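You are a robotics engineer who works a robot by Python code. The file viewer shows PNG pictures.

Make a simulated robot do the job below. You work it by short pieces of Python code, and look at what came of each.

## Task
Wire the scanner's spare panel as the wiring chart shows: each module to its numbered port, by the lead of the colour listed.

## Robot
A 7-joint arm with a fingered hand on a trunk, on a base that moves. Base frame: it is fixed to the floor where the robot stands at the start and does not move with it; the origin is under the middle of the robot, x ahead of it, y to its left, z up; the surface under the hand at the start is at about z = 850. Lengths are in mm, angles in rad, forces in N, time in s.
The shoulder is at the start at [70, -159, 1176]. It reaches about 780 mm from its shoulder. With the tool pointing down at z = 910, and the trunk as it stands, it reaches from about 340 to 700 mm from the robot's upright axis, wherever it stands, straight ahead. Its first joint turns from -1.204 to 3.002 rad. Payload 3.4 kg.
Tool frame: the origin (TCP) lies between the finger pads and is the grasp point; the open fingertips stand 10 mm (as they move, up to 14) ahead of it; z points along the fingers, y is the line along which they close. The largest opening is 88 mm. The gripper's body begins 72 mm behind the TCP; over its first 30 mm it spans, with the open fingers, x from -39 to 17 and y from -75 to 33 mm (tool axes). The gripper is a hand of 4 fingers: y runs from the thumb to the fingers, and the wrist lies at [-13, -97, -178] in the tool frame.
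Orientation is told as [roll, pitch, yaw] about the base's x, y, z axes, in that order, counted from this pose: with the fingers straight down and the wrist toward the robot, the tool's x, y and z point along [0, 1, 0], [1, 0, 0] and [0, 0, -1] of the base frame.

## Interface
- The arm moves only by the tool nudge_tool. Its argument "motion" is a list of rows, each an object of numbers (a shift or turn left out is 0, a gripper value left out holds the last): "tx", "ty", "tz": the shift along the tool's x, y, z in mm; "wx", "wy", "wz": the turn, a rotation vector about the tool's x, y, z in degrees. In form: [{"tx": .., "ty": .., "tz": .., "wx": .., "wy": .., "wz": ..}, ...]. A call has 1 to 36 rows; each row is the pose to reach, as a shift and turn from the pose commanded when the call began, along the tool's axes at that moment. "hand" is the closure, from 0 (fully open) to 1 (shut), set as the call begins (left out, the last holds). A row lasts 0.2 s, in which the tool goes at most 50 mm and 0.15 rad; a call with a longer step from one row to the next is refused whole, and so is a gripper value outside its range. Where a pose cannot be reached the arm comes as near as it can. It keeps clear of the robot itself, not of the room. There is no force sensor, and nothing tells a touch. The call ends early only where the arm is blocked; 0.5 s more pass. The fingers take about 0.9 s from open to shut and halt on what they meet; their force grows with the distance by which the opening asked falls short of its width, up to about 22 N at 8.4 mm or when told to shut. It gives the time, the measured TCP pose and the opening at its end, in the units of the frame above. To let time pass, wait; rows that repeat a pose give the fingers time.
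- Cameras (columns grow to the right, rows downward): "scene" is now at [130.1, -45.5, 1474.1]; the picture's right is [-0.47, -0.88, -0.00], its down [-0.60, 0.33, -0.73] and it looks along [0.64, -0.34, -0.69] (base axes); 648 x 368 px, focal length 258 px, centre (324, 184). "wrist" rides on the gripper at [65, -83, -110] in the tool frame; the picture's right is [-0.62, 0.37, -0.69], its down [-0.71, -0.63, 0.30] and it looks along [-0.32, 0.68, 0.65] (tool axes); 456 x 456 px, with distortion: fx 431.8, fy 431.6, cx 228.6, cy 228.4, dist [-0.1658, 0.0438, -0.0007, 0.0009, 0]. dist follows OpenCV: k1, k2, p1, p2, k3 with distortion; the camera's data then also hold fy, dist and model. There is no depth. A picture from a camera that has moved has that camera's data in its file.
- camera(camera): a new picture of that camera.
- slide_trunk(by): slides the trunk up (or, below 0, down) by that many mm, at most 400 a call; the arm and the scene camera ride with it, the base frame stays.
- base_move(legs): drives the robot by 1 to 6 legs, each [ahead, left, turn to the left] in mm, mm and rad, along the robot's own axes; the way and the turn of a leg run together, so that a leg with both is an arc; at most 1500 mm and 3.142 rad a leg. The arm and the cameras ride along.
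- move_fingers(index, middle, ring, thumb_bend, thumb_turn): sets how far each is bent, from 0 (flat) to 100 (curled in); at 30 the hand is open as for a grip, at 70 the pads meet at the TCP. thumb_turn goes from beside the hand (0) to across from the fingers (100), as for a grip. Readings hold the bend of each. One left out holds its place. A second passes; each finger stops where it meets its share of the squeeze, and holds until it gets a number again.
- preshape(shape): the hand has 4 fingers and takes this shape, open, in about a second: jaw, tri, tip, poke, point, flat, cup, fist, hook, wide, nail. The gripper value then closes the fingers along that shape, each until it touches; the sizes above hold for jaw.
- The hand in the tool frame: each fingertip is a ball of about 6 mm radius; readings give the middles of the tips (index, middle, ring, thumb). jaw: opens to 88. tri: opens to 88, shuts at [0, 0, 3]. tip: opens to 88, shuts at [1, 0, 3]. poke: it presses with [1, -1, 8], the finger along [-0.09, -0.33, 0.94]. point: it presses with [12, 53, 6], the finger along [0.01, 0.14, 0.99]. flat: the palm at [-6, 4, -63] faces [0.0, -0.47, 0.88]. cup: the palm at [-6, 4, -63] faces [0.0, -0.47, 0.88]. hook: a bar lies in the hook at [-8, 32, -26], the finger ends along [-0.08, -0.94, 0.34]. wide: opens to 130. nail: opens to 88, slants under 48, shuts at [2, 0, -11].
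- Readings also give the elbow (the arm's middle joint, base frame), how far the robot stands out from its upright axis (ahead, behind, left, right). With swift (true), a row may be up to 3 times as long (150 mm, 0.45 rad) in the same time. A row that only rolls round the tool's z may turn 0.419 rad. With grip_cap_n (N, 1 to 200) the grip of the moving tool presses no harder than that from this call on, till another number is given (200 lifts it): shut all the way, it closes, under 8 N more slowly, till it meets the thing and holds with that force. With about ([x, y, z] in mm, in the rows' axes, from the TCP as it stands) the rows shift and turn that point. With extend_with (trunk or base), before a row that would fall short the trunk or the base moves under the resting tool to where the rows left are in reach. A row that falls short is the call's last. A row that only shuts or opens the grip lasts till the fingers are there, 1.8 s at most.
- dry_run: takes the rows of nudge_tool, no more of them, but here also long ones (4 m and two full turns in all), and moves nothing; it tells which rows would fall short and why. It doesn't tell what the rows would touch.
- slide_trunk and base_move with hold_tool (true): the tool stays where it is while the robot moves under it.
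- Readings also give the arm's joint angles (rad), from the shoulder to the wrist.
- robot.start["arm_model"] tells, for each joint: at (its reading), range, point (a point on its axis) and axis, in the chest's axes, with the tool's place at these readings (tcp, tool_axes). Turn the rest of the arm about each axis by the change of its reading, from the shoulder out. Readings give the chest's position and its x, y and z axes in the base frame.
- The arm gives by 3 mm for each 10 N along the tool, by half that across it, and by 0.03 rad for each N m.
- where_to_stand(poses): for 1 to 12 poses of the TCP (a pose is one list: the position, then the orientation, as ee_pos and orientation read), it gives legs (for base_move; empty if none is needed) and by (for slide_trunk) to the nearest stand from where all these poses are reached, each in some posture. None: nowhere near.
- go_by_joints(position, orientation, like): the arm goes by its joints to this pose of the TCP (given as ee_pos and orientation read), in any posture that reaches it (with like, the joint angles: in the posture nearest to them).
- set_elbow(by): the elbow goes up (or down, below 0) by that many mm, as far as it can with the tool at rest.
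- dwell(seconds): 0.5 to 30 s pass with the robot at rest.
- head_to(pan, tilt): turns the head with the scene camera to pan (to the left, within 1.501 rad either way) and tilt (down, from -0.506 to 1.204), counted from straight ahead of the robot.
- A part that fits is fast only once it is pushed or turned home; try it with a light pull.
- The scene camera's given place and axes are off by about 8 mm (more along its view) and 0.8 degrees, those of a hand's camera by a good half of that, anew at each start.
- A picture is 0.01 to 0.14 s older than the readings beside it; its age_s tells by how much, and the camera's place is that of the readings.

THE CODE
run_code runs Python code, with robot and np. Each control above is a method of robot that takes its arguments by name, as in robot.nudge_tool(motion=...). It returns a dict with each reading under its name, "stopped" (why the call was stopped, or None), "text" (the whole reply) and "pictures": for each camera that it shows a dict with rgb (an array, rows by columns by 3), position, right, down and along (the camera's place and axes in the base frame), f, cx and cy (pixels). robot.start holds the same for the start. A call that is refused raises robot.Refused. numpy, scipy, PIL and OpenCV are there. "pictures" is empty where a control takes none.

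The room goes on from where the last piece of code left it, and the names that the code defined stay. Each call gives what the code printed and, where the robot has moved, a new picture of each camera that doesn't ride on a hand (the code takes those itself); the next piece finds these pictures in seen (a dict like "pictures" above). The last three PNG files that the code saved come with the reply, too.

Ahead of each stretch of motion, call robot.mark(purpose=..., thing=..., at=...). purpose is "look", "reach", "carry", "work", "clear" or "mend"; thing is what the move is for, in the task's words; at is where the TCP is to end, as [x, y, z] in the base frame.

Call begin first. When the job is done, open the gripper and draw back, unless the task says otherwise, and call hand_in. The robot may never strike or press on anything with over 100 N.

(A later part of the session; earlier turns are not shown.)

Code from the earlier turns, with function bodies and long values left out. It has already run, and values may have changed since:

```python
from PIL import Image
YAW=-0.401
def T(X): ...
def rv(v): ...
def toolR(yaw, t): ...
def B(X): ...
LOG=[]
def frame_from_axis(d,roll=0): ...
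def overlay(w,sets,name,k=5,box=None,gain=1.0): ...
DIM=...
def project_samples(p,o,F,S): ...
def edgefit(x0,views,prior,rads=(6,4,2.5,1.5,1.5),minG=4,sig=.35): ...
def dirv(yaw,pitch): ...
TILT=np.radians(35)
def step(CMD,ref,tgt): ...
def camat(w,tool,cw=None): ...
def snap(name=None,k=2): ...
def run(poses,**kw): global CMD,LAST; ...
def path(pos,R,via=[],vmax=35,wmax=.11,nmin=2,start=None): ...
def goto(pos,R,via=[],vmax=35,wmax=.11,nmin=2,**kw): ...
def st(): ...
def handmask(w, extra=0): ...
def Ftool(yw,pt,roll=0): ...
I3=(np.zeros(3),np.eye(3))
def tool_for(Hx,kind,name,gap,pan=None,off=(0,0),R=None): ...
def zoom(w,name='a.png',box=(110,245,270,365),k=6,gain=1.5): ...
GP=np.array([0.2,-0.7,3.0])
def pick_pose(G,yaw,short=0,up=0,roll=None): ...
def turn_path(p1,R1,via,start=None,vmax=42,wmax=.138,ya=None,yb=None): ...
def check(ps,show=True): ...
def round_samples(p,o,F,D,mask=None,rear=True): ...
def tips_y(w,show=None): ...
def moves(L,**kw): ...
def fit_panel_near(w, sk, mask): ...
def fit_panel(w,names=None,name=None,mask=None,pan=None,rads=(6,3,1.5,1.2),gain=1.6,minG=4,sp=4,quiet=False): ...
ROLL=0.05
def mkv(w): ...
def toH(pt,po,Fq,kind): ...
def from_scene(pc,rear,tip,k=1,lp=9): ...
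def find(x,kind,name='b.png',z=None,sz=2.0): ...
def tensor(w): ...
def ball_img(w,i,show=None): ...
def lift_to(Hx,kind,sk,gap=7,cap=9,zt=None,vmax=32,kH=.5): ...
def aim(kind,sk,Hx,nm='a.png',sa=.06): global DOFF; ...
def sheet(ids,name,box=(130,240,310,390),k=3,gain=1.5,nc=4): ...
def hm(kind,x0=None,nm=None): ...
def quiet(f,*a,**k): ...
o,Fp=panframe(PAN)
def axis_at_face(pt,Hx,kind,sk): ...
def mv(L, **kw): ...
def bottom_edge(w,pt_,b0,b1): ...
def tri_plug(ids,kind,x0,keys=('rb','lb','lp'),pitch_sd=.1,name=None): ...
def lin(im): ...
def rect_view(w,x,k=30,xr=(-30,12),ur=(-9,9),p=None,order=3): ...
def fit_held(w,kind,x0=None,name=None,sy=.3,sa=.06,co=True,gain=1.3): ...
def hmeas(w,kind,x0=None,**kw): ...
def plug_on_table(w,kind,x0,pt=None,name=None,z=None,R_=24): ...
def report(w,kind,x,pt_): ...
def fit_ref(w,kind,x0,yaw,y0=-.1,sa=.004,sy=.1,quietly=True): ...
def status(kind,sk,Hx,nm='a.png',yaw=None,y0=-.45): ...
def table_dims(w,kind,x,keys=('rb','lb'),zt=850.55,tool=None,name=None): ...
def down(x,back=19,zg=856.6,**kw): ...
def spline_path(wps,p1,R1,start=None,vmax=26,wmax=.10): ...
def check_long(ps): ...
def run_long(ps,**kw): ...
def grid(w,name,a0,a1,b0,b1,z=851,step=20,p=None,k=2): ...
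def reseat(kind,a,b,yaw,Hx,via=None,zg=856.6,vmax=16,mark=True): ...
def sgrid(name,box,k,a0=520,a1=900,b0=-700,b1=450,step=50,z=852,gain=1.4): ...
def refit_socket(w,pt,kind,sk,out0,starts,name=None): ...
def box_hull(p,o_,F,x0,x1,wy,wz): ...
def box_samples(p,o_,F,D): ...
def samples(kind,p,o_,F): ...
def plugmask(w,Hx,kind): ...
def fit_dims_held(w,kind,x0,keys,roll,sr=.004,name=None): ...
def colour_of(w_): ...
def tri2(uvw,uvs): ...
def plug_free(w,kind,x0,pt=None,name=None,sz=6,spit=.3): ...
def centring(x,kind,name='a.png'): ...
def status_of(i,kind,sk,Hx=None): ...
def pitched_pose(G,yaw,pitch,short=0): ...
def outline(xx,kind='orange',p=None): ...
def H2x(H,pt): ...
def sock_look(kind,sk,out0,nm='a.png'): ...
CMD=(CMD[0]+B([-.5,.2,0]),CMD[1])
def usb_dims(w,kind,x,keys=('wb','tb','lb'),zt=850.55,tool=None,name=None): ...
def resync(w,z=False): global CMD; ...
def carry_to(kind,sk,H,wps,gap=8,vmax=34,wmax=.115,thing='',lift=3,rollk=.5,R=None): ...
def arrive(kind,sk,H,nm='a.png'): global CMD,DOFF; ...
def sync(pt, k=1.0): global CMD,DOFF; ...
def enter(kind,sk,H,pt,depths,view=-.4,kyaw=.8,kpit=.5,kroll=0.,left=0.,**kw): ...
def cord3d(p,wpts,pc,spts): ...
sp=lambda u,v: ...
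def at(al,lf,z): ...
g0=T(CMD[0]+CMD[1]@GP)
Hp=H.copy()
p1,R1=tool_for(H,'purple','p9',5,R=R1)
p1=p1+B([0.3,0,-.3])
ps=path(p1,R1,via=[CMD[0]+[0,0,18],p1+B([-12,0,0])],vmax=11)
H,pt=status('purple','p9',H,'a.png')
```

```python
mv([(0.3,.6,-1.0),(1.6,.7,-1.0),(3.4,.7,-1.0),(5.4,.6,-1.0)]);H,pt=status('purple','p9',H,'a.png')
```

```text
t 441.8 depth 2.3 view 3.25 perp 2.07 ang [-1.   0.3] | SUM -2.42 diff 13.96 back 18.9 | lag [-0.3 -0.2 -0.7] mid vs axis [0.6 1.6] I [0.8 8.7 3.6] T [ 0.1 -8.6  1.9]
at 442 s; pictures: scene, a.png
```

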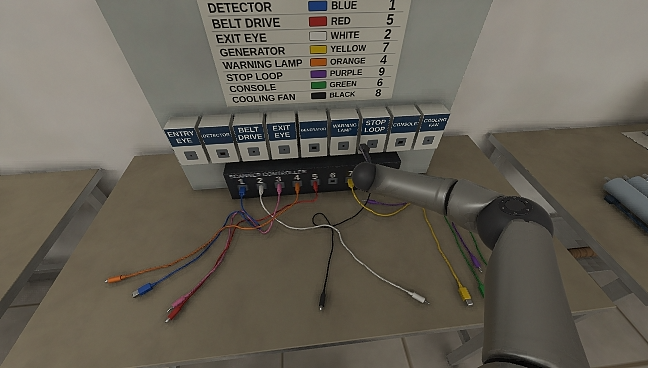

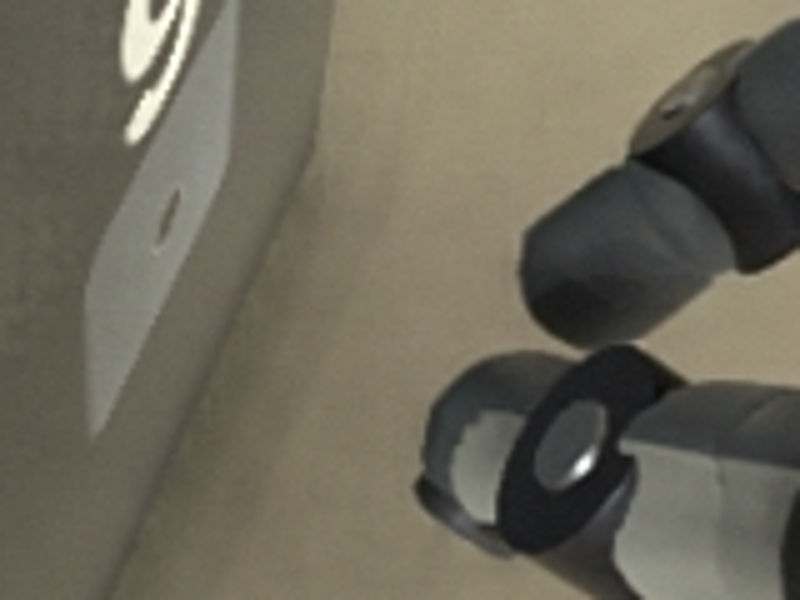

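```python
w=snap('w.png');pc=sgrid('s.png',(340,170,480,260),8,a0=500,gain=1.6)
n=len(LOG);print([(i,LOG[i]['r']['t']) for i in range(n-12,n)])
i=[j for j in range(n-12,n) if LOG[j]['r']['t']==440.4][0]
im=LOG[i]['rgb'][255:335,85:185].astype(float);im=np.clip((im-im.min())/(np.percentile(im,99)-im.min())*255,0,255).astype(np.uint8)
Image.fromarray(im).resize((1100,880),Image.BICUBIC).save('a.png')
```

```text
[(215, 421.5), (216, 425.0), (217, 426.8), (218, 426.8), (219, 428.2), (220, 432.2), (221, 432.2), (222, 436.9), (223, 439.6), (224, 440.4), (225, 441.8), (226, 441.8)]
at 442 s; pictures: w.png, s.png, a.png
```

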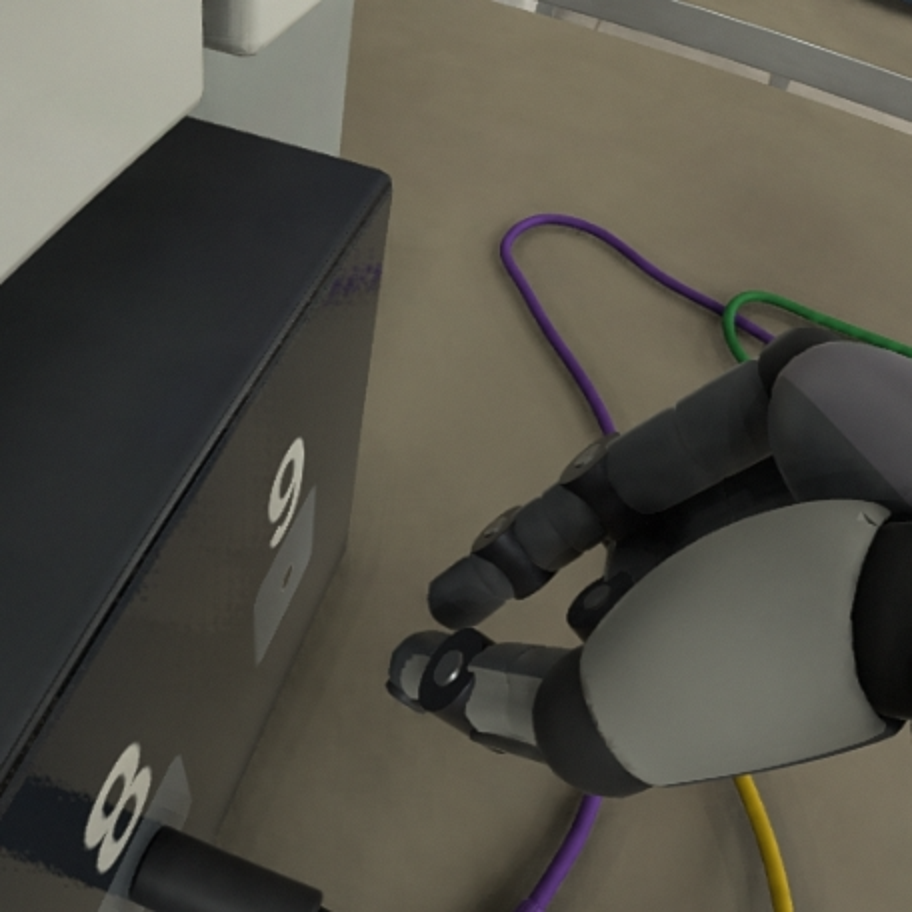

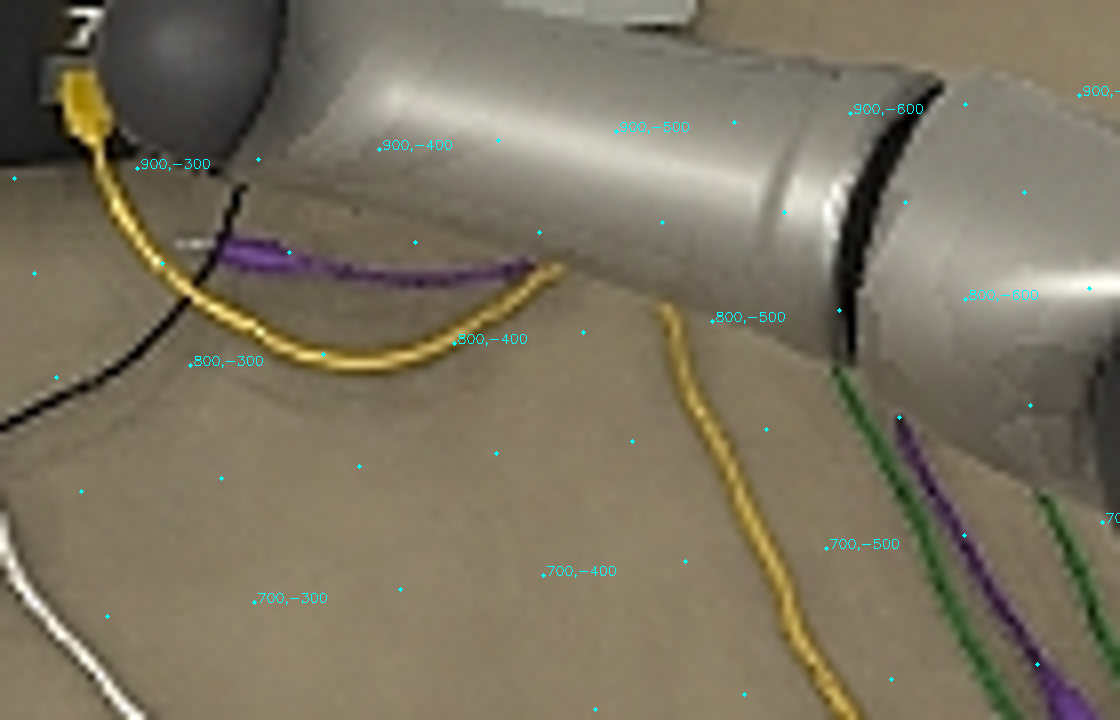

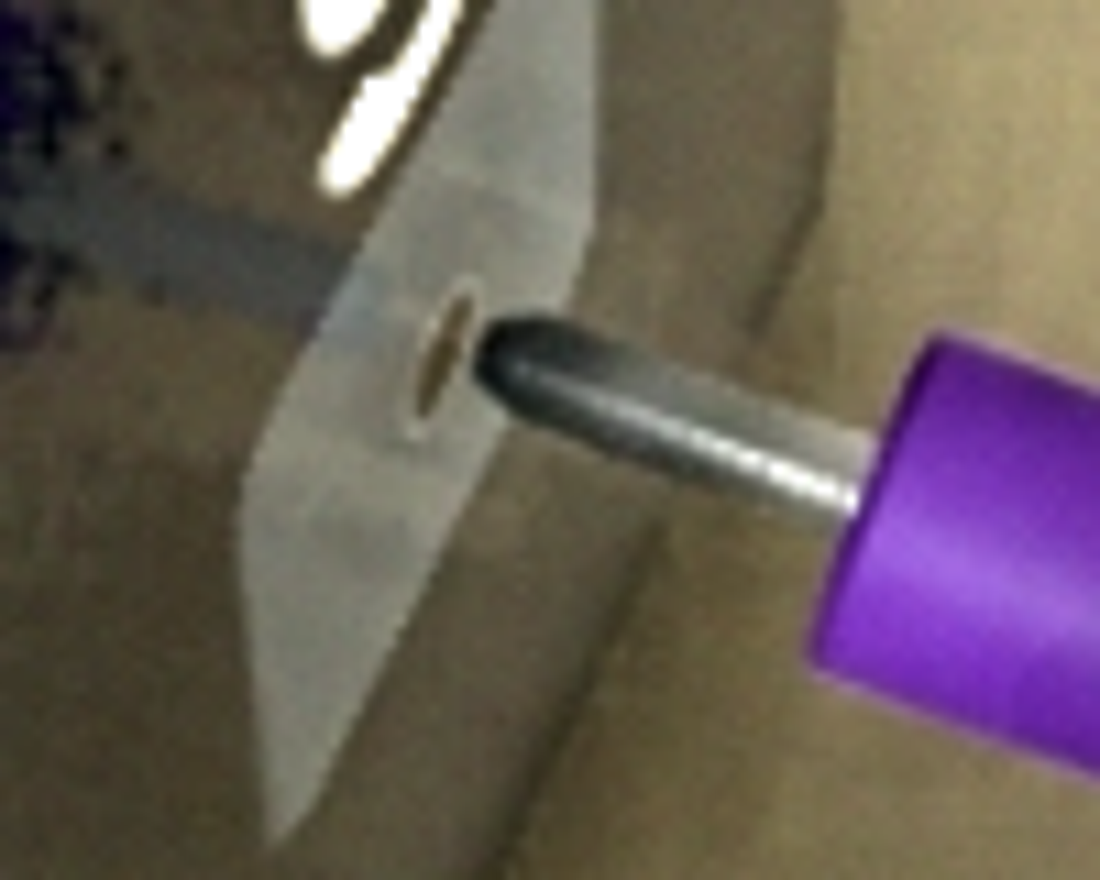

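```python
for i in (221,222):
    w_=LOG[i];pt_=quiet(fit_panel,w_,rads=(6,3,1.5,1.2));Hh=quiet(fit_held,w_,'purple',np.r_[GP+Ftool(-.13,TILT+.05)[:,0]*21.5-Ftool(0,TILT)[:,2]*1.5,-.13,TILT+.05])
    xh=H2x(Hh,pt_);print(i,xh[:3].round(2),np.degrees(xh[3:]).round(1))
    table_dims(w_,'purple',xh,keys=('rb','lb','lp'),tool=pt_,name='a.png')
def dims_free(w,kind,H,keys,fixd,name=None):
    p=camat(w,I3);D0=dict(DIM[kind]);D0.update(fixd);mk=handmask(w,-1.)
    def fn(x):
        D=dict(D0);D.update(zip(keys,x[5:]));F=Ftool(*x[3:5]);return p,x[:3],F,round_samples(p,x[:3],F,D)
    xx=np.r_[H[:5],[D0[k] for k in keys]]
    x,sd,info=edgefit(xx,[(w,fn,mk)],lambda x:(x-xx)/np.r_[5,5,5,.2,.2,[1]*len(keys)],rads=(2.5,2,1.5,1.5))
    if name:overlay(w,[(info[0]['uv'],(0,255,0))],name,7,gain=1.8)
    return x,sd,info[0]['med']
```

```text
221 [ 858.84 -385.6   856.31] [15.3 -1.9]
table fit [ 858.9 -385.4] 16.2 {'rb': np.float64(6.08), 'lb': np.float64(25.57), 'lp': np.float64(13.92)} 46 0.13
222 [ 864.75 -386.53  856.23] [ 4.7 -3.1]
table fit [ 865.  -386.3] 6.4 {'rb': np.float64(6.1), 'lb': np.float64(25.72), 'lp': np.float64(13.83)} 48 0.12
at 442 s; pictures: a.png
```

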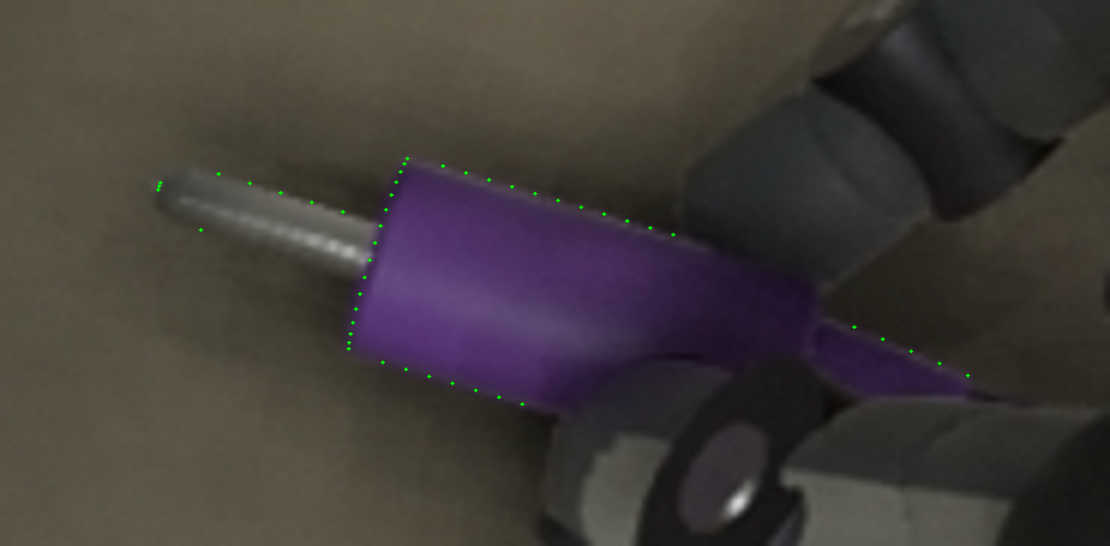

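```python
def fit2(w,kind,H,y0=0.,sy=.1,name=None):
    # body radius, length and pin length free: position along the line of sight from the fingertips only
    p=camat(w,I3);D0=DIM[kind];mk=handmask(w,-1.);a,b=tips_y(w);mid=(a+b)/2;keys=('rb','lb','lp','rp')
    def fn(x):
        D=dict(D0);D.update(zip(keys,x[5:]));F=Ftool(*x[3:5]);return p,x[:3],F,round_samples(p,x[:3],F,D)
    xx=np.r_[H[:5],[D0[k] for k in keys]]
    def prior(x):
        e=Ftool(*x[3:5]).T@(mid-x[:3]);return np.r_[(e[1]-y0)/sy,(x-xx)/np.r_[5,5,5,.2,.2,.3,.3,.3,.3]]
    x,sd,info=edgefit(xx,[(w,fn,mk)],prior,rads=(2,1.5,1.5))
    if name:overlay(w,[(info[0]['uv'],(0,255,0))],name,7,gain=1.8)
    return x,sd,Ftool(*x[3:5]).T@(mid-x[:3]),info[0]['med']
def test(i,kind,sk,H0=None,y0=0):
    w_=LOG[i];Hh=quiet(fit_held,w_,kind,H0);x_,sd,e,med=fit2(w_,kind,Hh,y0)
    if sk:
        pt_=quiet(fit_panel_near,w_,sk,plugmask(w_,Hh,kind));LOG.append(w_);r1=axis_at_face(pt_,Hh,kind,sk);r2=axis_at_face(pt_,x_[:5],kind,sk);LOG.pop()
        print(i,kind,'old d %.1f v %.2f p %.2f'%r1[:3],r1[3].round(1),'| new d %.1f v %.2f p %.2f'%r2[:3],r2[3].round(1),'h %.1f'%e[2],x_[5:].round(2),np.degrees(sd[3:5]).round(1),round(med,2))
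    else:
        pt_=quiet(fit_panel,w_,rads=(6,3,1.5,1.2));xh=H2x(x_[:5],pt_);print(i,xh[:3].round(2),np.degrees(xh[3:]).round(1),e.round(1),x_[5:].round(2))
DIM['purple'].update(rb=6.05,lb=25.65,lp=14.0);BK=21.5
Hq=np.r_[GP+Ftool(-.13,TILT+.05)[:,0]*21.5-Ftool(0,TILT)[:,2]*2,-.13,TILT+.05]
for i in (221,222):test(i,'purple',None,Hq)
for i in (223,224):test(i,'purple','p9',Hq)
BK=16.5
for i in (124,125,126,127,128):test(i,'pink','p3')
BK=15.5
for i in (35,36,42,43):test(i,'jack','p2')
BK=18.5
for i in (97,98,99,100,101,102,103):test(i,'red','p5')
for i in (163,164):test(i,'orange','p4')
```

```text
221 [ 858.89 -385.76  856.02] [15.2 -2. ] [-21.7   0.    2.7] [ 6.08 25.54 14.09  1.76]
222 [ 864.7  -387.3   854.94] [ 3.2 -5.2] [-21.   -0.    1.8] [ 6.14 25.68 14.02  1.72]
223 purple old d -4.5 v -2.25 p 1.50 [-1.2  0.9] | new d -4.5 v 0.09 p 1.38 [0.3 2.8] h 2.9 [ 5.85 25.86 14.    1.78] [0.8 1.1] 0.09
224 purple old d -1.5 v -1.37 p 0.95 [-1.1  2.1] | new d -1.6 v 0.86 p 0.83 [0.3 3.7] h 3.0 [ 5.85 25.87 13.98  1.76] [0.7 1.1] 0.12
124 pink old d -1.5 v -1.04 p -0.03 [-1.8 -1.8] | new d -1.6 v -3.43 p 0.28 [-4.  -3.9] h 4.8 [ 6.18 25.7  14.23  1.78] [0.9 1.3] 0.25
125 pink old d 0.9 v 0.46 p -0.10 [-0.8 -0.3] | new d 0.7 v -2.95 p 0.16 [-3.9 -3.8] h 4.6 [ 6.2  25.7  14.16  1.75] [0.8 1.2] 0.26
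126 pink old d 2.9 v 0.23 p 0.04 [-0.5  0.1] | new d 2.9 v -1.79 p 0.19 [-2.4 -1.8] h 4.5 [ 6.14 25.7  14.2   1.74] [1.  1.4] 0.25
127 pink old d 4.1 v -0.19 p -0.07 [-1.6  0.6] | new d 4.0 v -2.15 p 0.10 [-3.4 -1.2] h 4.6 [ 6.15 25.7  14.18  1.74] [0.8 1.1] 0.22
128 pink old d 6.8 v -1.73 p -0.16 [-2.6 -0.9] | new d 6.7 v -3.91 p 0.03 [-4.8 -3.1] h 4.7 [ 6.18 25.7  14.18  1.73] [1.  1.4] 0.25
35 jack old d -1.6 v -0.24 p 0.37 [0.6 8.2] | new d -1.7 v 0.18 p 0.41 [0.7 8.6] h 3.5 [ 6.04 25.51 14.12  1.7 ] [0.8 1.2] 0.12
36 jack old d 2.3 v -0.72 p 0.15 [-1.6  2.1] | new d 2.2 v -1.18 p 0.16 [-2.   1.7] h 3.9 [ 6.02 25.65 14.2   1.76] [0.9 1.2] 0.11
42 jack old d -1.2 v -0.03 p 0.81 [-0.3  1.9] | new d -1.3 v -0.18 p 0.86 [-0.7  1.5] h 3.3 [ 6.03 25.29 14.14  1.74] [0.8 1.1] 0.14
43 jack old d 2.7 v -0.93 p 0.08 [-2.1 -1.8] | new d 2.7 v -0.99 p 0.05 [-2.3 -2.1] h 3.4 [ 6.03 25.27 14.2   1.73] [0.8 1.1] 0.12
97 red old d 0.1 v -1.24 p -0.16 [-1.3 -0.9] | new d 0.0 v -0.63 p -0.16 [-1.1 -0.6] h 2.0 [ 5.84 25.82  9.08  2.66] [0.8 1.1] 0.11
98 red old d 0.2 v -1.89 p -0.11 [-0.3 -0.5] | new d 0.2 v -1.20 p -0.09 [-0.1 -0.2] h 2.0 [ 5.84 25.76  9.05  2.67] [0.7 1. ] 0.12
99 red old d 1.2 v -1.54 p -0.06 [1.4 0.4] | new d 1.1 v -0.81 p -0.06 [1.7 0.7] h 2.2 [ 5.83 25.8   9.09  2.66] [0.7 1. ] 0.11
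100 red old d 2.2 v -1.08 p -0.05 [2.3 4. ] | new d 2.1 v -0.19 p -0.05 [2.5 4.1] h 2.7 [ 5.79 25.74  9.18  2.65] [0.7 1. ] 0.11
101 red old d 2.4 v -1.13 p -0.03 [0.4 0.7] | new d 2.4 v -0.54 p -0.05 [0.9 1.2] h 2.8 [ 5.83 25.63  9.02  2.65] [0.7 1. ] 0.11
102 red old d 3.4 v -1.15 p 0.02 [1.1 0.8] | new d 3.4 v -0.21 p -0.00 [1.6 1.3] h 2.4 [ 5.8  25.61  9.11  2.67] [0.7 1.1] 0.12
103 red old d 4.1 v -0.70 p -0.09 [0.3 2.3] | new d 4.1 v 0.22 p -0.09 [1.1 3.5] h 2.5 [ 5.8  25.62  9.06  2.66] [0.7 1.1] 0.13
163 orange old d -0.6 v -1.73 p 2.48 [-3.6 -1. ] | new d -0.7 v -1.89 p 2.50 [-4.3 -2. ] h 1.6 [ 6.   25.31  9.06  2.72] [0.8 1.2] 0.24
164 orange old d -0.9 v -2.09 p -0.01 [-3.6 -1. ] | new d -1.0 v -0.90 p -0.28 [-2.4 -1.1] h 2.2 [ 5.93 25.31  9.07  2.7 ] [0.8 1.2] 0.2
at 442 s; pictures: none, as the robot has not moved
```

```python
x=np.r_[853.5,-327,856.6,np.radians(80),0];BK=18
G=x[:3]-dirv(x[3],0)*18
p1,R1=pick_pose(G,np.radians(76),short=36,up=4)
robot.mark(purpose='mend',thing='purple plug fell: pick it again',at=B(G).tolist())
ps=turn_path(p1,R1,[B([838,-385,912])],vmax=25,wmax=.13)
for p_,R_ in ps[::3]+ps[-1:]:print(T(p_).round(),'idx',T(p_+R_@[5,50,-45]).round(),'cam',T(p_+R_@[65,-83,-110]).round())
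if check(ps): run(ps,hand=0.80);st()
w=snap('w.png');pt=fit_panel(w,rads=(6,3,1.5,1.2));x,med=plug_on_table(w,'purple',x,pt=pt,name='a.png')
```

```text
[ 871. -383.  906.] idx [ 844. -433.  942.] cam [ 861. -306. 1037.]
[ 857. -383.  907.] idx [ 850. -439.  944.] cam [ 824. -313. 1038.]
[ 849. -380.  905.] idx [ 861. -435.  942.] cam [ 794. -325. 1036.]
[ 845. -375.  900.] idx [ 876. -422.  937.] cam [ 776. -341. 1032.]
[ 847. -368.  893.] idx [ 891. -403.  930.] cam [ 770. -356. 1025.]
[ 847. -367.  892.] idx [ 892. -401.  930.] cam [ 771. -358. 1024.]
14 rows; every row is in reach | model end q [ 1.63  1.    1.06  1.35  2.    0.34 -2.6 ] margin 0.4
t 445.4 cmd [ 847.1 -367.1  892.4] ee-cmd [-1.8 -0.8  1.5] [ 0.006  0.002 -0.004] gap 17.9 tips [0.3, 14.1, 2.7] [0.2, -14.8, 2.7] q [ 1.6   1.02  1.12  1.36  1.95  0.35 -2.57]
panel p7 p9 tool corr [ 0.1   0.15 -0.32] [ 0.003  0.001 -0.002] sd [0.12 0.1  0.15] n,med (94, 0.07)
plug [ 853.4 -320.9  855.6] yaw,pitch [70.1 -0.4] n 67 med 0.15
at 445 s; pictures: scene, w.png, a.png
```

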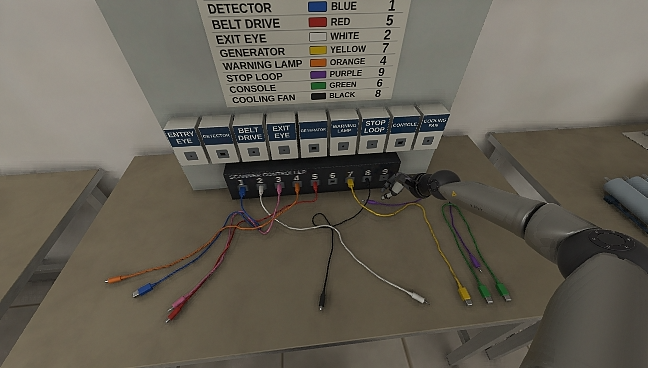

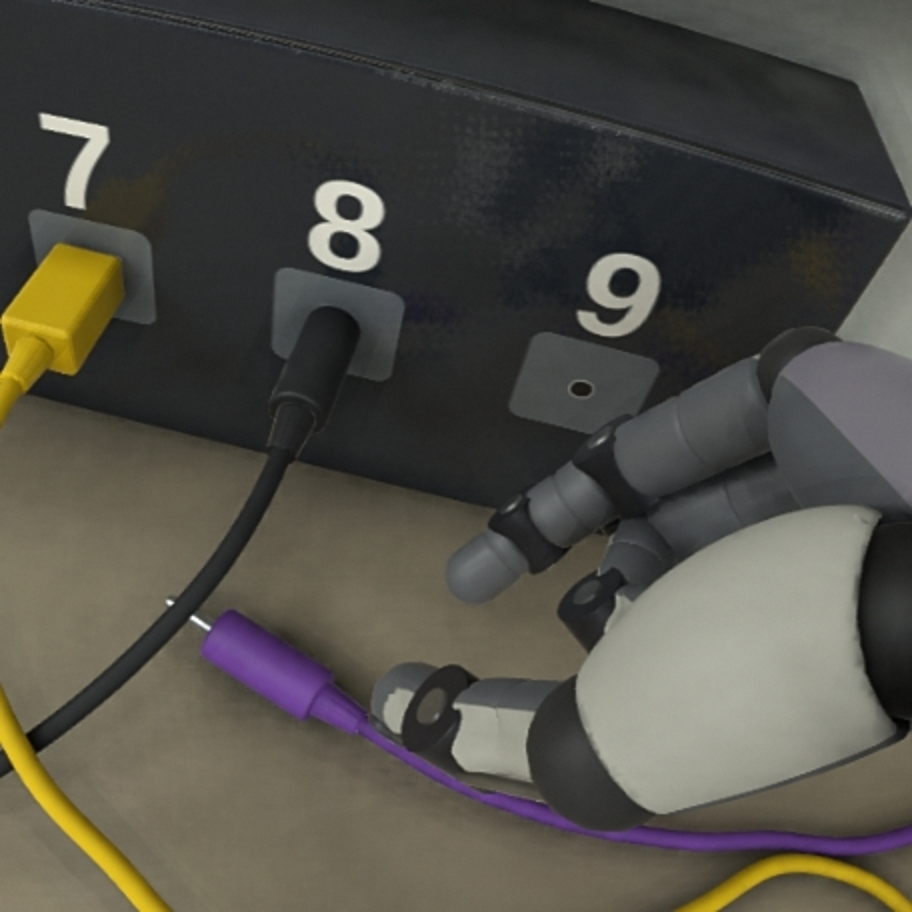

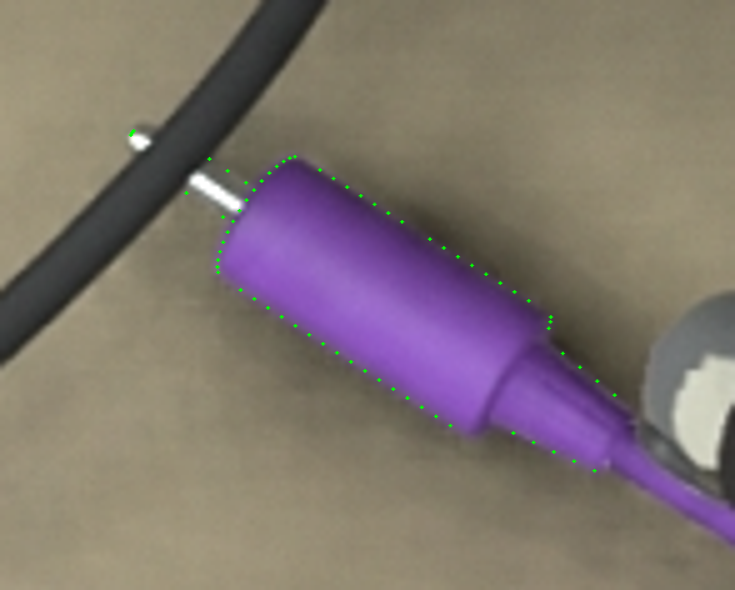

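```python
x=np.r_[852.8,-320.7,856.6,np.radians(70.3),0];sync(pt,.7);BK=16.5
down(x,back=16.5,zg=856.6);x2=centring(x,'purple',None)
run([CMD]*3,hand=0.94);st();H=hm('purple',None,'a.png')
```

```text
t 447.0 cmd [ 847.4 -338.3  858.9] ee-cmd [ 1.5 -0.2  1.5] [ 0.006  0.002 -0.004] gap 18.2 tips [-0.1, 13.9, 3.5] [0.2, -14.8, 2.7] q [ 1.72  0.87  0.8   1.41  1.38  0.15 -1.75]
plug [ 852.3 -321.4  855.5] yaw,pitch [68.   1.1] n 47 med 0.38
I [-14.8 -17.    0.7] T [-17.   13.9   3.3] hand yaw 70.3
t 448.7 cmd [ 847.4 -338.3  858.9] ee-cmd [1.5 0.  1.2] [ 0.006  0.002 -0.004] gap 8.5 tips [0.7, 9.2, 2.1] [-0.6, -9.5, 2.5] q [ 1.72  0.87  0.8   1.41  1.38  0.15 -1.75]
uI 9.00 uT -6.99 SUM 2.01 diff 15.98 mid [-15.7   0.2   2.2] ang [-1.   0.1] I [0.5 9.9 3.5] T [-0.2 -9.7  1.7]
at 449 s; pictures: scene, a.png
```

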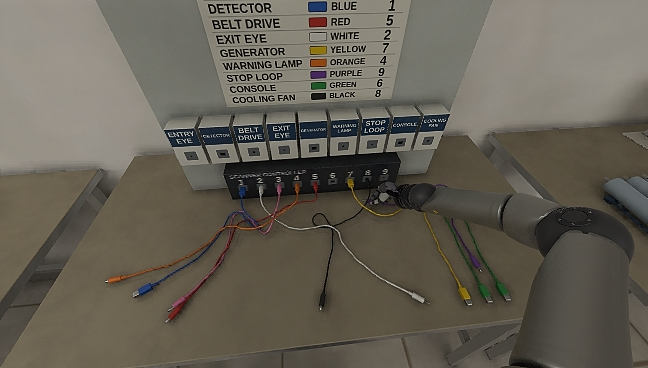

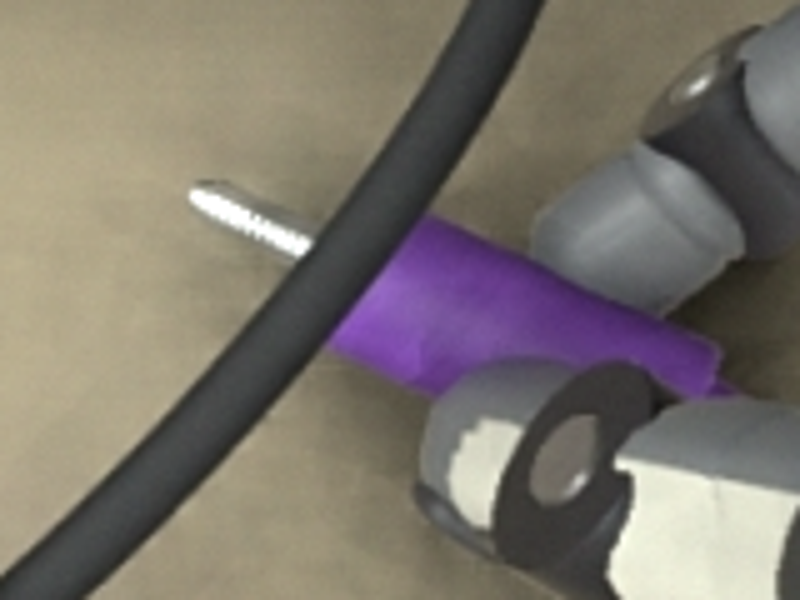

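```python
robot.mark(purpose='carry',thing='purple plug to port 9',at=tool_for(H,'purple','p9',3)[0].tolist())
zc=T(CMD[0])[2]
p1,R1=pick_pose(np.array([850,-386.5,zc-2.3-.7]),np.radians(-4))
ps=spline_path([(840,-352,zc+1.2,60),(826,-372,zc+1.2,33),(819,-386,zc+1.0,6),(833,-388,zc,-2)],p1,R1,start=CMD,vmax=11,wmax=.11)
if check(ps): run(ps);st()
H=hm('purple',None,'a.png');w=LOG[-1];pt=fit_panel(w,rads=(6,3,1.5,1.2));report(w,'purple',H,pt);test(len(LOG)-1,'purple',None,H)
```

```text
16 rows; every row is in reach | model end q [ 1.37  0.72  1.35  1.42  0.64  1.41 -0.32] margin 0.59
t 452.5 cmd [ 848.1 -387.2  858.2] ee-cmd [-1.9 -0.5  3.9] [ 0.006 -0.006 -0.01 ] gap 6.5 tips [1.1, 9.7, 4.1] [0.7, -9.1, 2.0] q [ 1.41  0.72  1.32  1.43  0.67  1.41 -0.3 ]
uI 9.52 uT -6.82 SUM 2.69 diff 16.34 mid [-15.6  -0.1   2.3] ang [-3.5  2.5] I [ 1.2 10.   3.9] T [  0.3 -10.    2.1]
panel p9 p9 tool corr [-1.11 -0.59  0.55] [ 0.001 -0.002 -0.004] sd [0.16 0.22 0.27] n,med (42, 0.07)
front [ 864.1  -387.99  855.47] pitch -2.1 tip z 854.96 mid z 858.29
230 [ 864.07 -388.25  855.03] [-1.3 -2.6] [-15.7  -0.    2.6] [ 6.15 25.68 14.    1.65]
at 453 s; pictures: scene, a.png
```

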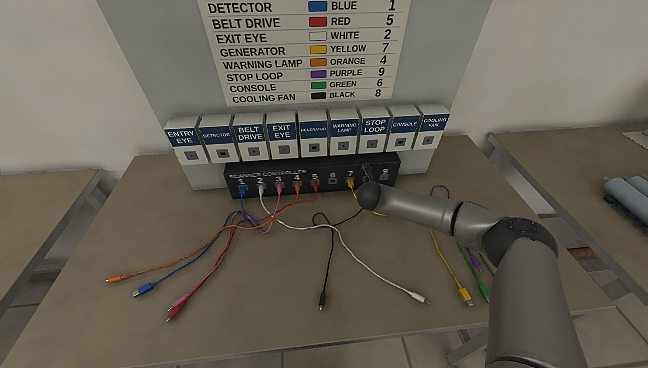

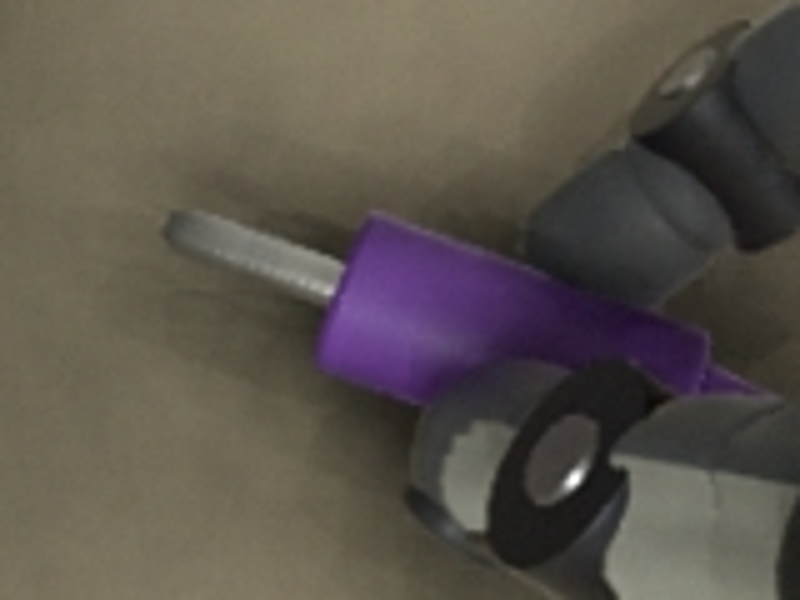

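```python
def status2(kind,sk,H,nm='a.png'):
    H,pt=status(kind,sk,H,nm);w=LOG[-1];x_,sd,e,med=fit2(w,kind,H);r1=axis_at_face(pt,H,kind,sk);r2=axis_at_face(pt,x_[:5],kind,sk);rb=x_[5]
    v1=r1[1]-(-1.0+5.2*(rb-DIM[kind]['rb']));v2=r2[1]-(-.3-6.5*(rb-5.82));v=(v1+v2)/2;pp=(r1[2]+r2[2])/2
    print('   -> view %.2f (%.2f %.2f) perp %.2f rb %.2f med %.2f'%(v,v1,v2,pp,rb,med));return H,pt,(r1[0],v,pp)
xx,D_,med=table_dims(w,'purple',H2x(H,pt),keys=('rb','lb'),tool=pt)
Hf=toH(pt,B(xx[:3]),frame_from_axis(dirv(YAW+xx[3],0)),'purple');print(Hf[:3],np.degrees([Hf[3],Hf[4]-TILT]))
_,R1=tool_for(Hf,'purple','p9',3);R1=Fp@rv([ROLL,-.02,.02])@Fp.T@R1;p1,R1=tool_for(Hf,'purple','p9',3,R=R1)
p1=p1+B([0.5,0,-.5])
ps=path(p1,R1,via=[CMD[0]+[0,0,18],p1+B([-12,0,0])],vmax=13)
run(ps);st();H,pt,est=status2('purple','p9',H)
```

```text
table fit [ 864.1 -387.3] 0.2 {'rb': np.float64(6.07), 'lb': np.float64(25.64)} 39 0.41
[12.327 -1.826 13.357] [-4.599  0.478]
t 454.4 cmd [ 871.2 -385.1  903.7] ee-cmd [ 1.3 -0.8  0.8] [ 0.006  0.004 -0.006] gap 6.4 tips [1.1, 9.7, 4.1] [0.1, -10.3, 2.8] q [ 1.44  0.7   1.39  1.38  0.69  1.42 -0.4 ]
t 454.4 depth -1.0 view -0.63 perp 0.90 ang [1.8 4.5] | SUM 3.71 diff 16.65 back 16.4 | lag [ 0.5 -0.8  1. ] mid vs axis [-1.9  1.5] I [ 1.2 10.   3.9] T [  0.1 -10.3   2. ]
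   -> view 1.37 (1.45 1.28) perp 0.89 rb 5.84 med 0.12
at 454 s; pictures: scene, a.png
```

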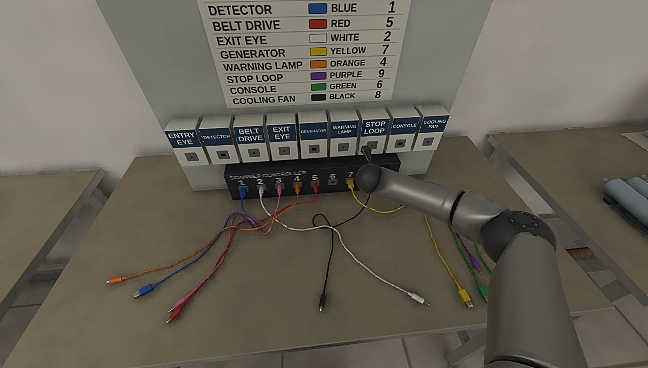

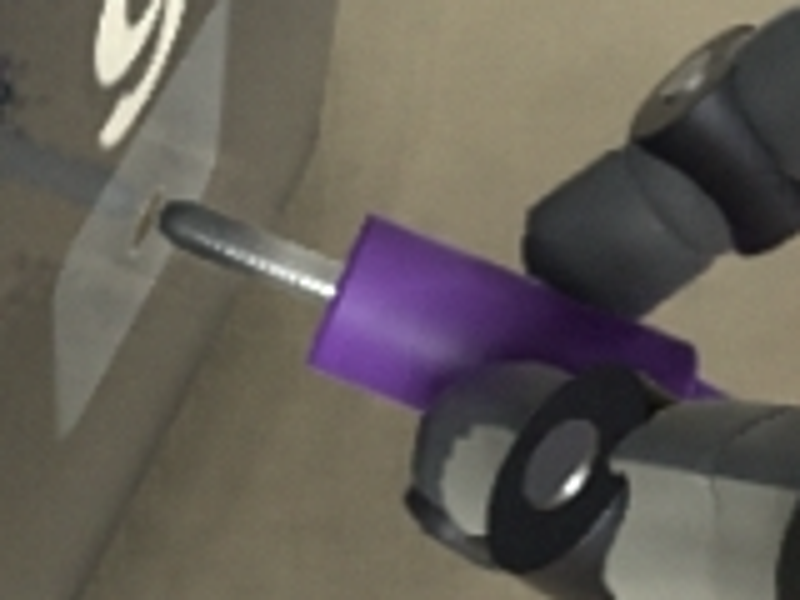

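```python
wa,wb=LOG[230],LOG[-1];ims=[]
def delta(w_,Hx):
    c=camat(w_,I3)['position']-Hx[:3];return np.degrees(np.arcsin(c@Ftool(*Hx[3:5])[:,0]/np.linalg.norm(c)))
print('delta flat on table',delta(wa,Hf),'fit now',delta(wb,H))
for w_,Hx in ((wa,Hf),(wb,H)):
    p=camat(w_,I3);F=Ftool(*Hx[3:5]);uv=project_samples(p,Hx[:3],F,samples('purple',p,Hx[:3],F))[0]
    overlay(w_,[(uv,(0,255,0))],'t.png',12,box=[155,275,215,335],gain=1.9);ims.append(Image.open('t.png').copy())
S=Image.new('RGB',(1440,720));[S.paste(im,(720*j,0)) for j,im in enumerate(ims)];S.save('a.png')
import os;os.remove('t.png')
```

```text
delta flat on table -5.745135734909854 fit now -2.4625422065197
at 454 s; pictures: a.png
```

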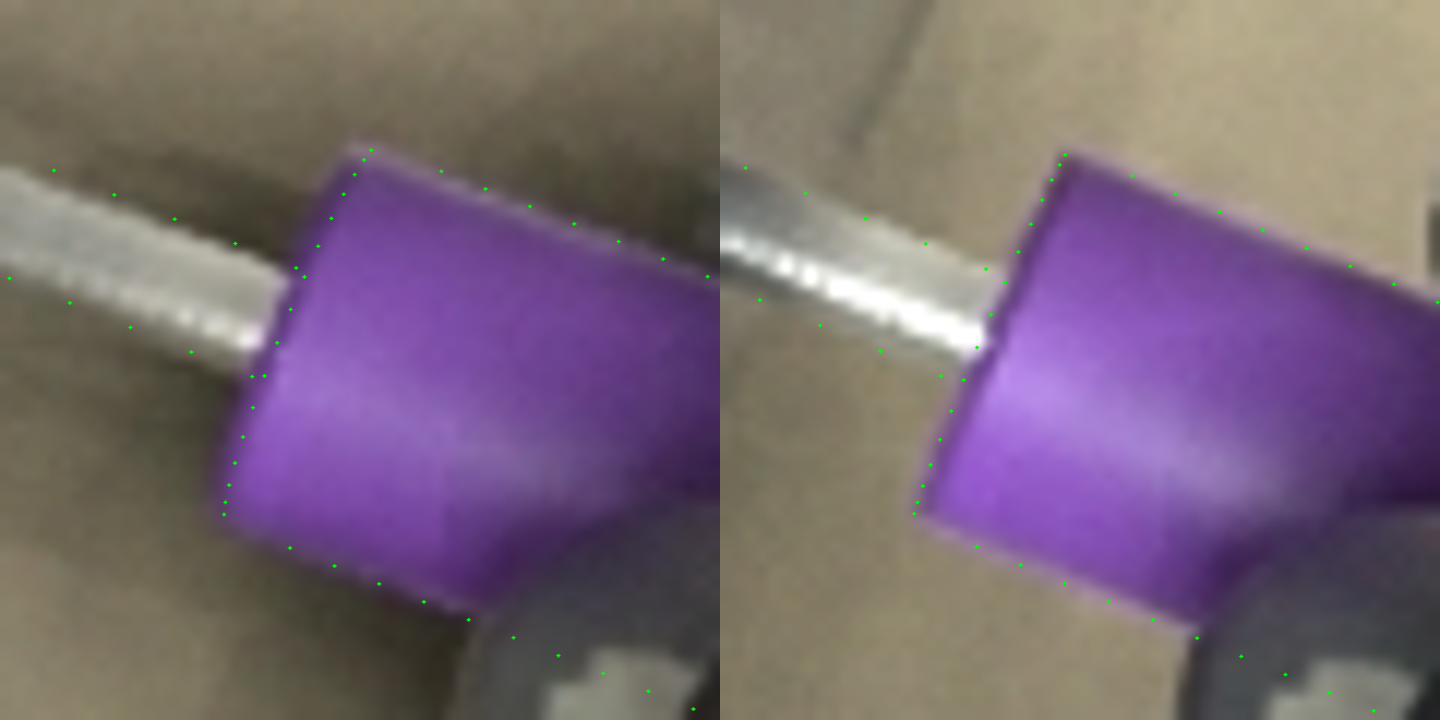

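```python
robot.mark(purpose='work',thing='purple plug into port 9',at=tool_for(H,'purple','p9',-14)[0].tolist())
mv([(0.3,-1.1,-.95),(1.4,-1.1,-.95),(2.8,-1.1,-.95)]);H,pt,est=status2('purple','p9',H,None)
zoom(LOG[-1],'a.png',box=(115,260,235,350),k=8,gain=1.8)
```

```text
t 455.4 depth 1.4 view -1.93 perp -0.29 ang [2.1 5.1] | SUM 3.73 diff 16.65 back 16.4 | lag [ 0.1 -0.8  0.4] mid vs axis [-1.7 -0.5] I [ 1.2 10.   3.9] T [  0.1 -10.3   2. ]
   -> view -0.14 (0.19 -0.46) perp -0.28 rb 5.84 med 0.12
at 455 s; pictures: scene, a.png
```

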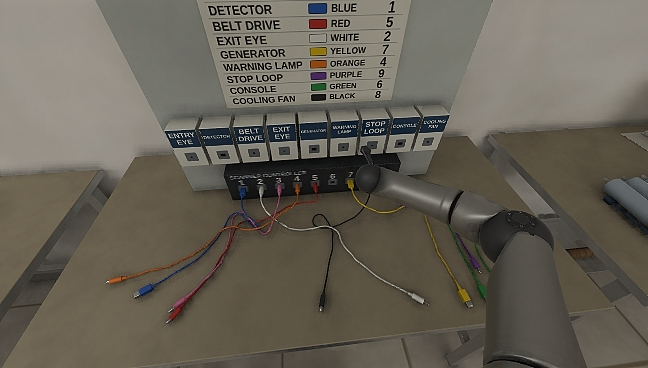

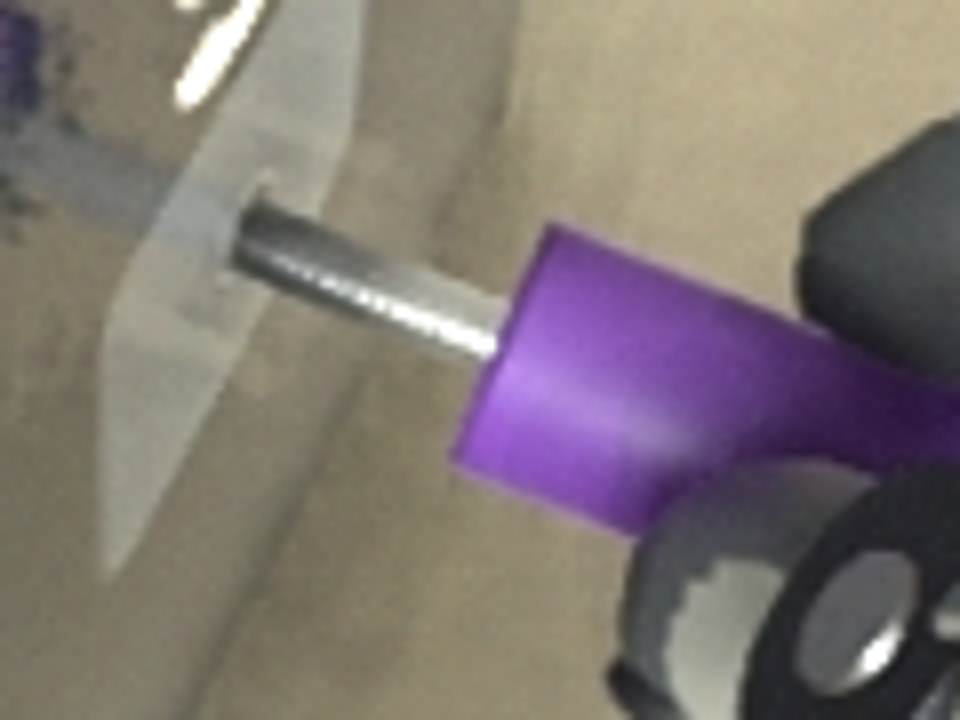

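```python
moves([(1.5,.1,.3),(3,.3,.5),(4.6,.7,.8),(6.2,1.2,1.0)]);H,pt,est=status2('purple','p9',H,'a.png')
```

```text
t 456.6 depth 3.5 view -0.38 perp -0.18 ang [1.4 5.4] | SUM 4.14 diff 16.33 back 14.3 | lag [-1.6 -0.9  1.2] mid vs axis [-0.6  1.4] I [1.2 9.9 3.9] T [ -0.3 -10.    1.6]
   -> view 1.32 (1.71 0.92) perp -0.15 rb 5.84 med 0.11
at 457 s; pictures: scene, a.png
```

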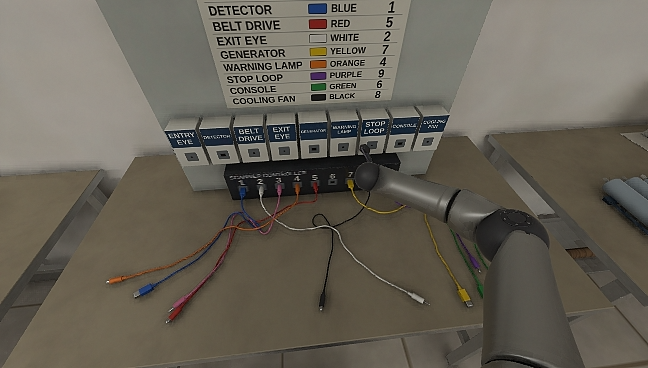

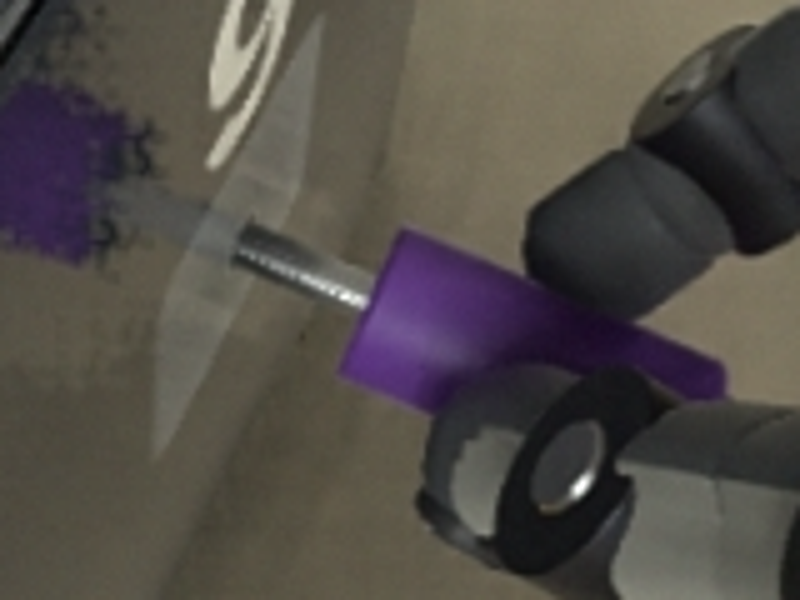

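```python
moves([(0,.1,.7),(.4,.2,1.4),(1.3,.4,1.6)]);H,pt,est=status2('purple','p9',H,'a.png')
```

```text
t 457.7 depth 3.8 view -2.39 perp -0.27 ang [-2.3  7.5] | SUM 8.32 diff 13.41 back 11.0 | lag [-0.  -0.1  1. ] mid vs axis [-0.6  2.7] I [0.6 9.3 3.6] T [ 0.7 -7.2  2.3]
   -> view -1.19 (-0.69 -1.69) perp -0.22 rb 5.91 med 0.13
at 458 s; pictures: scene, a.png
```

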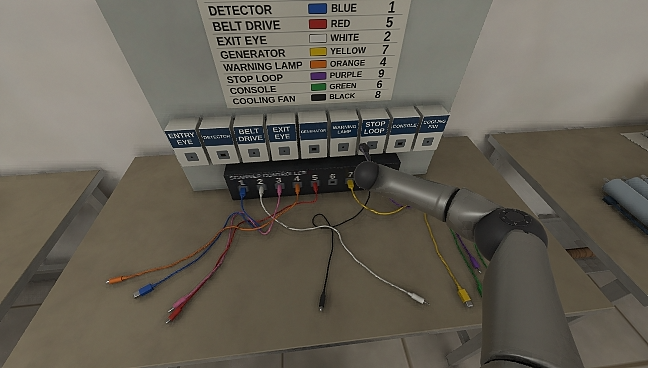

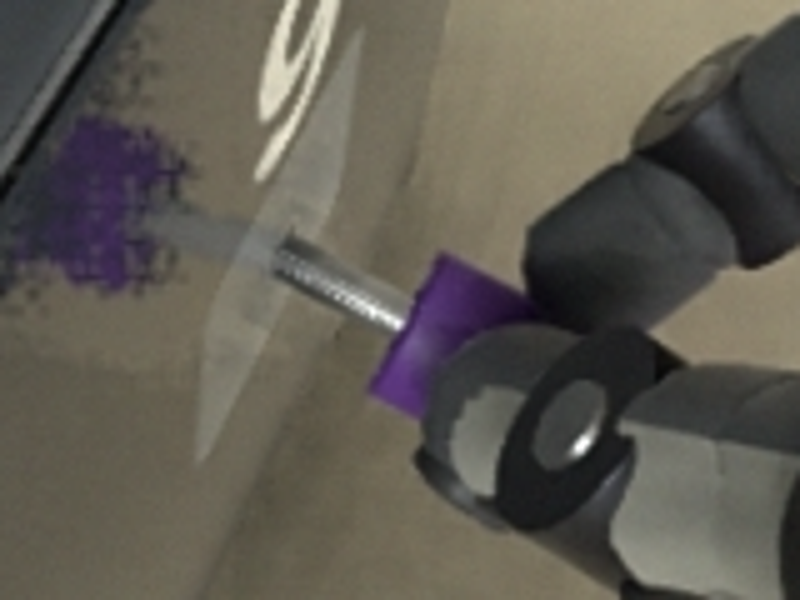

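```python
robot.mark(purpose='mend',thing='grip the purple plug again in port 9',at=(CMD[0]+Fp@[-7,0,-5]).tolist())
run([CMD]*2,hand=0.81);st()
w,pt,xs,po,pF,Hn=sock_look('purple','p9',10.3)
```

```text
t 459.3 cmd [ 881.5 -383.3  904.8] ee-cmd [ 0.4 -0.3 -0.4] [ 0.006  0.002 -0.006] gap 18.2 tips [0.1, 13.2, 2.3] [-0.4, -13.3, 2.0] q [ 1.45  0.66  1.39  1.31  0.7   1.4  -0.42]
socketed out 11.1 axis left,up [ 0.7 10.6] sd [0.8 1.3] off [ 0.02 -0.09] 40 0.13
I [-10.3 -13.4   6.2] T [-9.3 16.8  8.6] mid in plug [-9.8  1.7  7.4] mid vs axis [-21.9   1.5   3.4] GP vs axis [-21.5   1.7   3.1] lag [0.6 0.4 1.6]
SUM 4.32
at 459 s; pictures: scene, a.png
```

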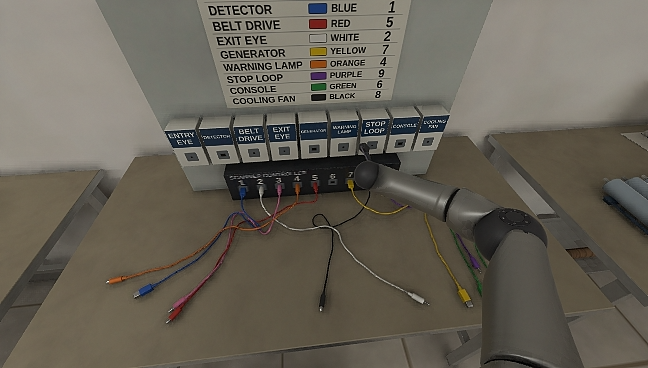

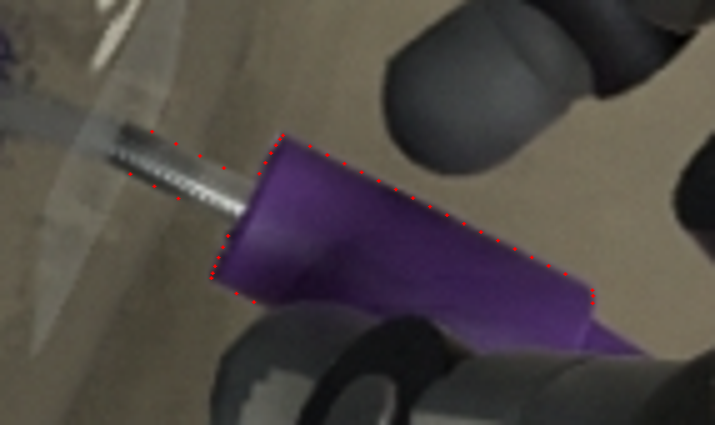

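```python
def regrip_move(pt,po,pF,back=18.5,h=-.3,left=0.,R=None,**kw):
    R=pt[1] if R is None else R
    tg=step(CMD,pt,(po+pF@[-back,left,h]-R@GP,R));return goto(*tg,vmax=5,wmax=.05,nmin=3,**kw)
Rg=rv(dirv(YAW,0)*ROLL)@toolR(YAW+np.radians(-2),TILT+np.radians(4))
regrip_move(pt,po,pF,18.5,-.3,0,Rg);st()
w,pt,xs,po,pF,Hn=sock_look('purple','p9',11)
```

```text
t 461.0 cmd [ 874.  -385.5  895.9] ee-cmd [ 0.3 -0.5 -0.6] [ 0.008  0.005 -0.01 ] gap 18.7 tips [0.1, 13.2, 2.3] [-0.3, -15.5, 1.4] q [ 1.43  0.7   1.37  1.38  0.64  1.38 -0.35]
socketed out 11.5 axis left,up [ 5.9 18.5] sd [0.8 1. ] off [ 0.27 -0.32] 47 0.23
I [-21.1 -14.6   0.6] T [-17.3  16.4   2.1] mid in plug [-19.2   0.9   1.3] mid vs axis [-29.5  -1.9  -8.8] GP vs axis [-29.1  -2.   -9.1] lag [ 0.6 -1.2 -1.7]
SUM -0.15
at 461 s; pictures: scene, a.png
```

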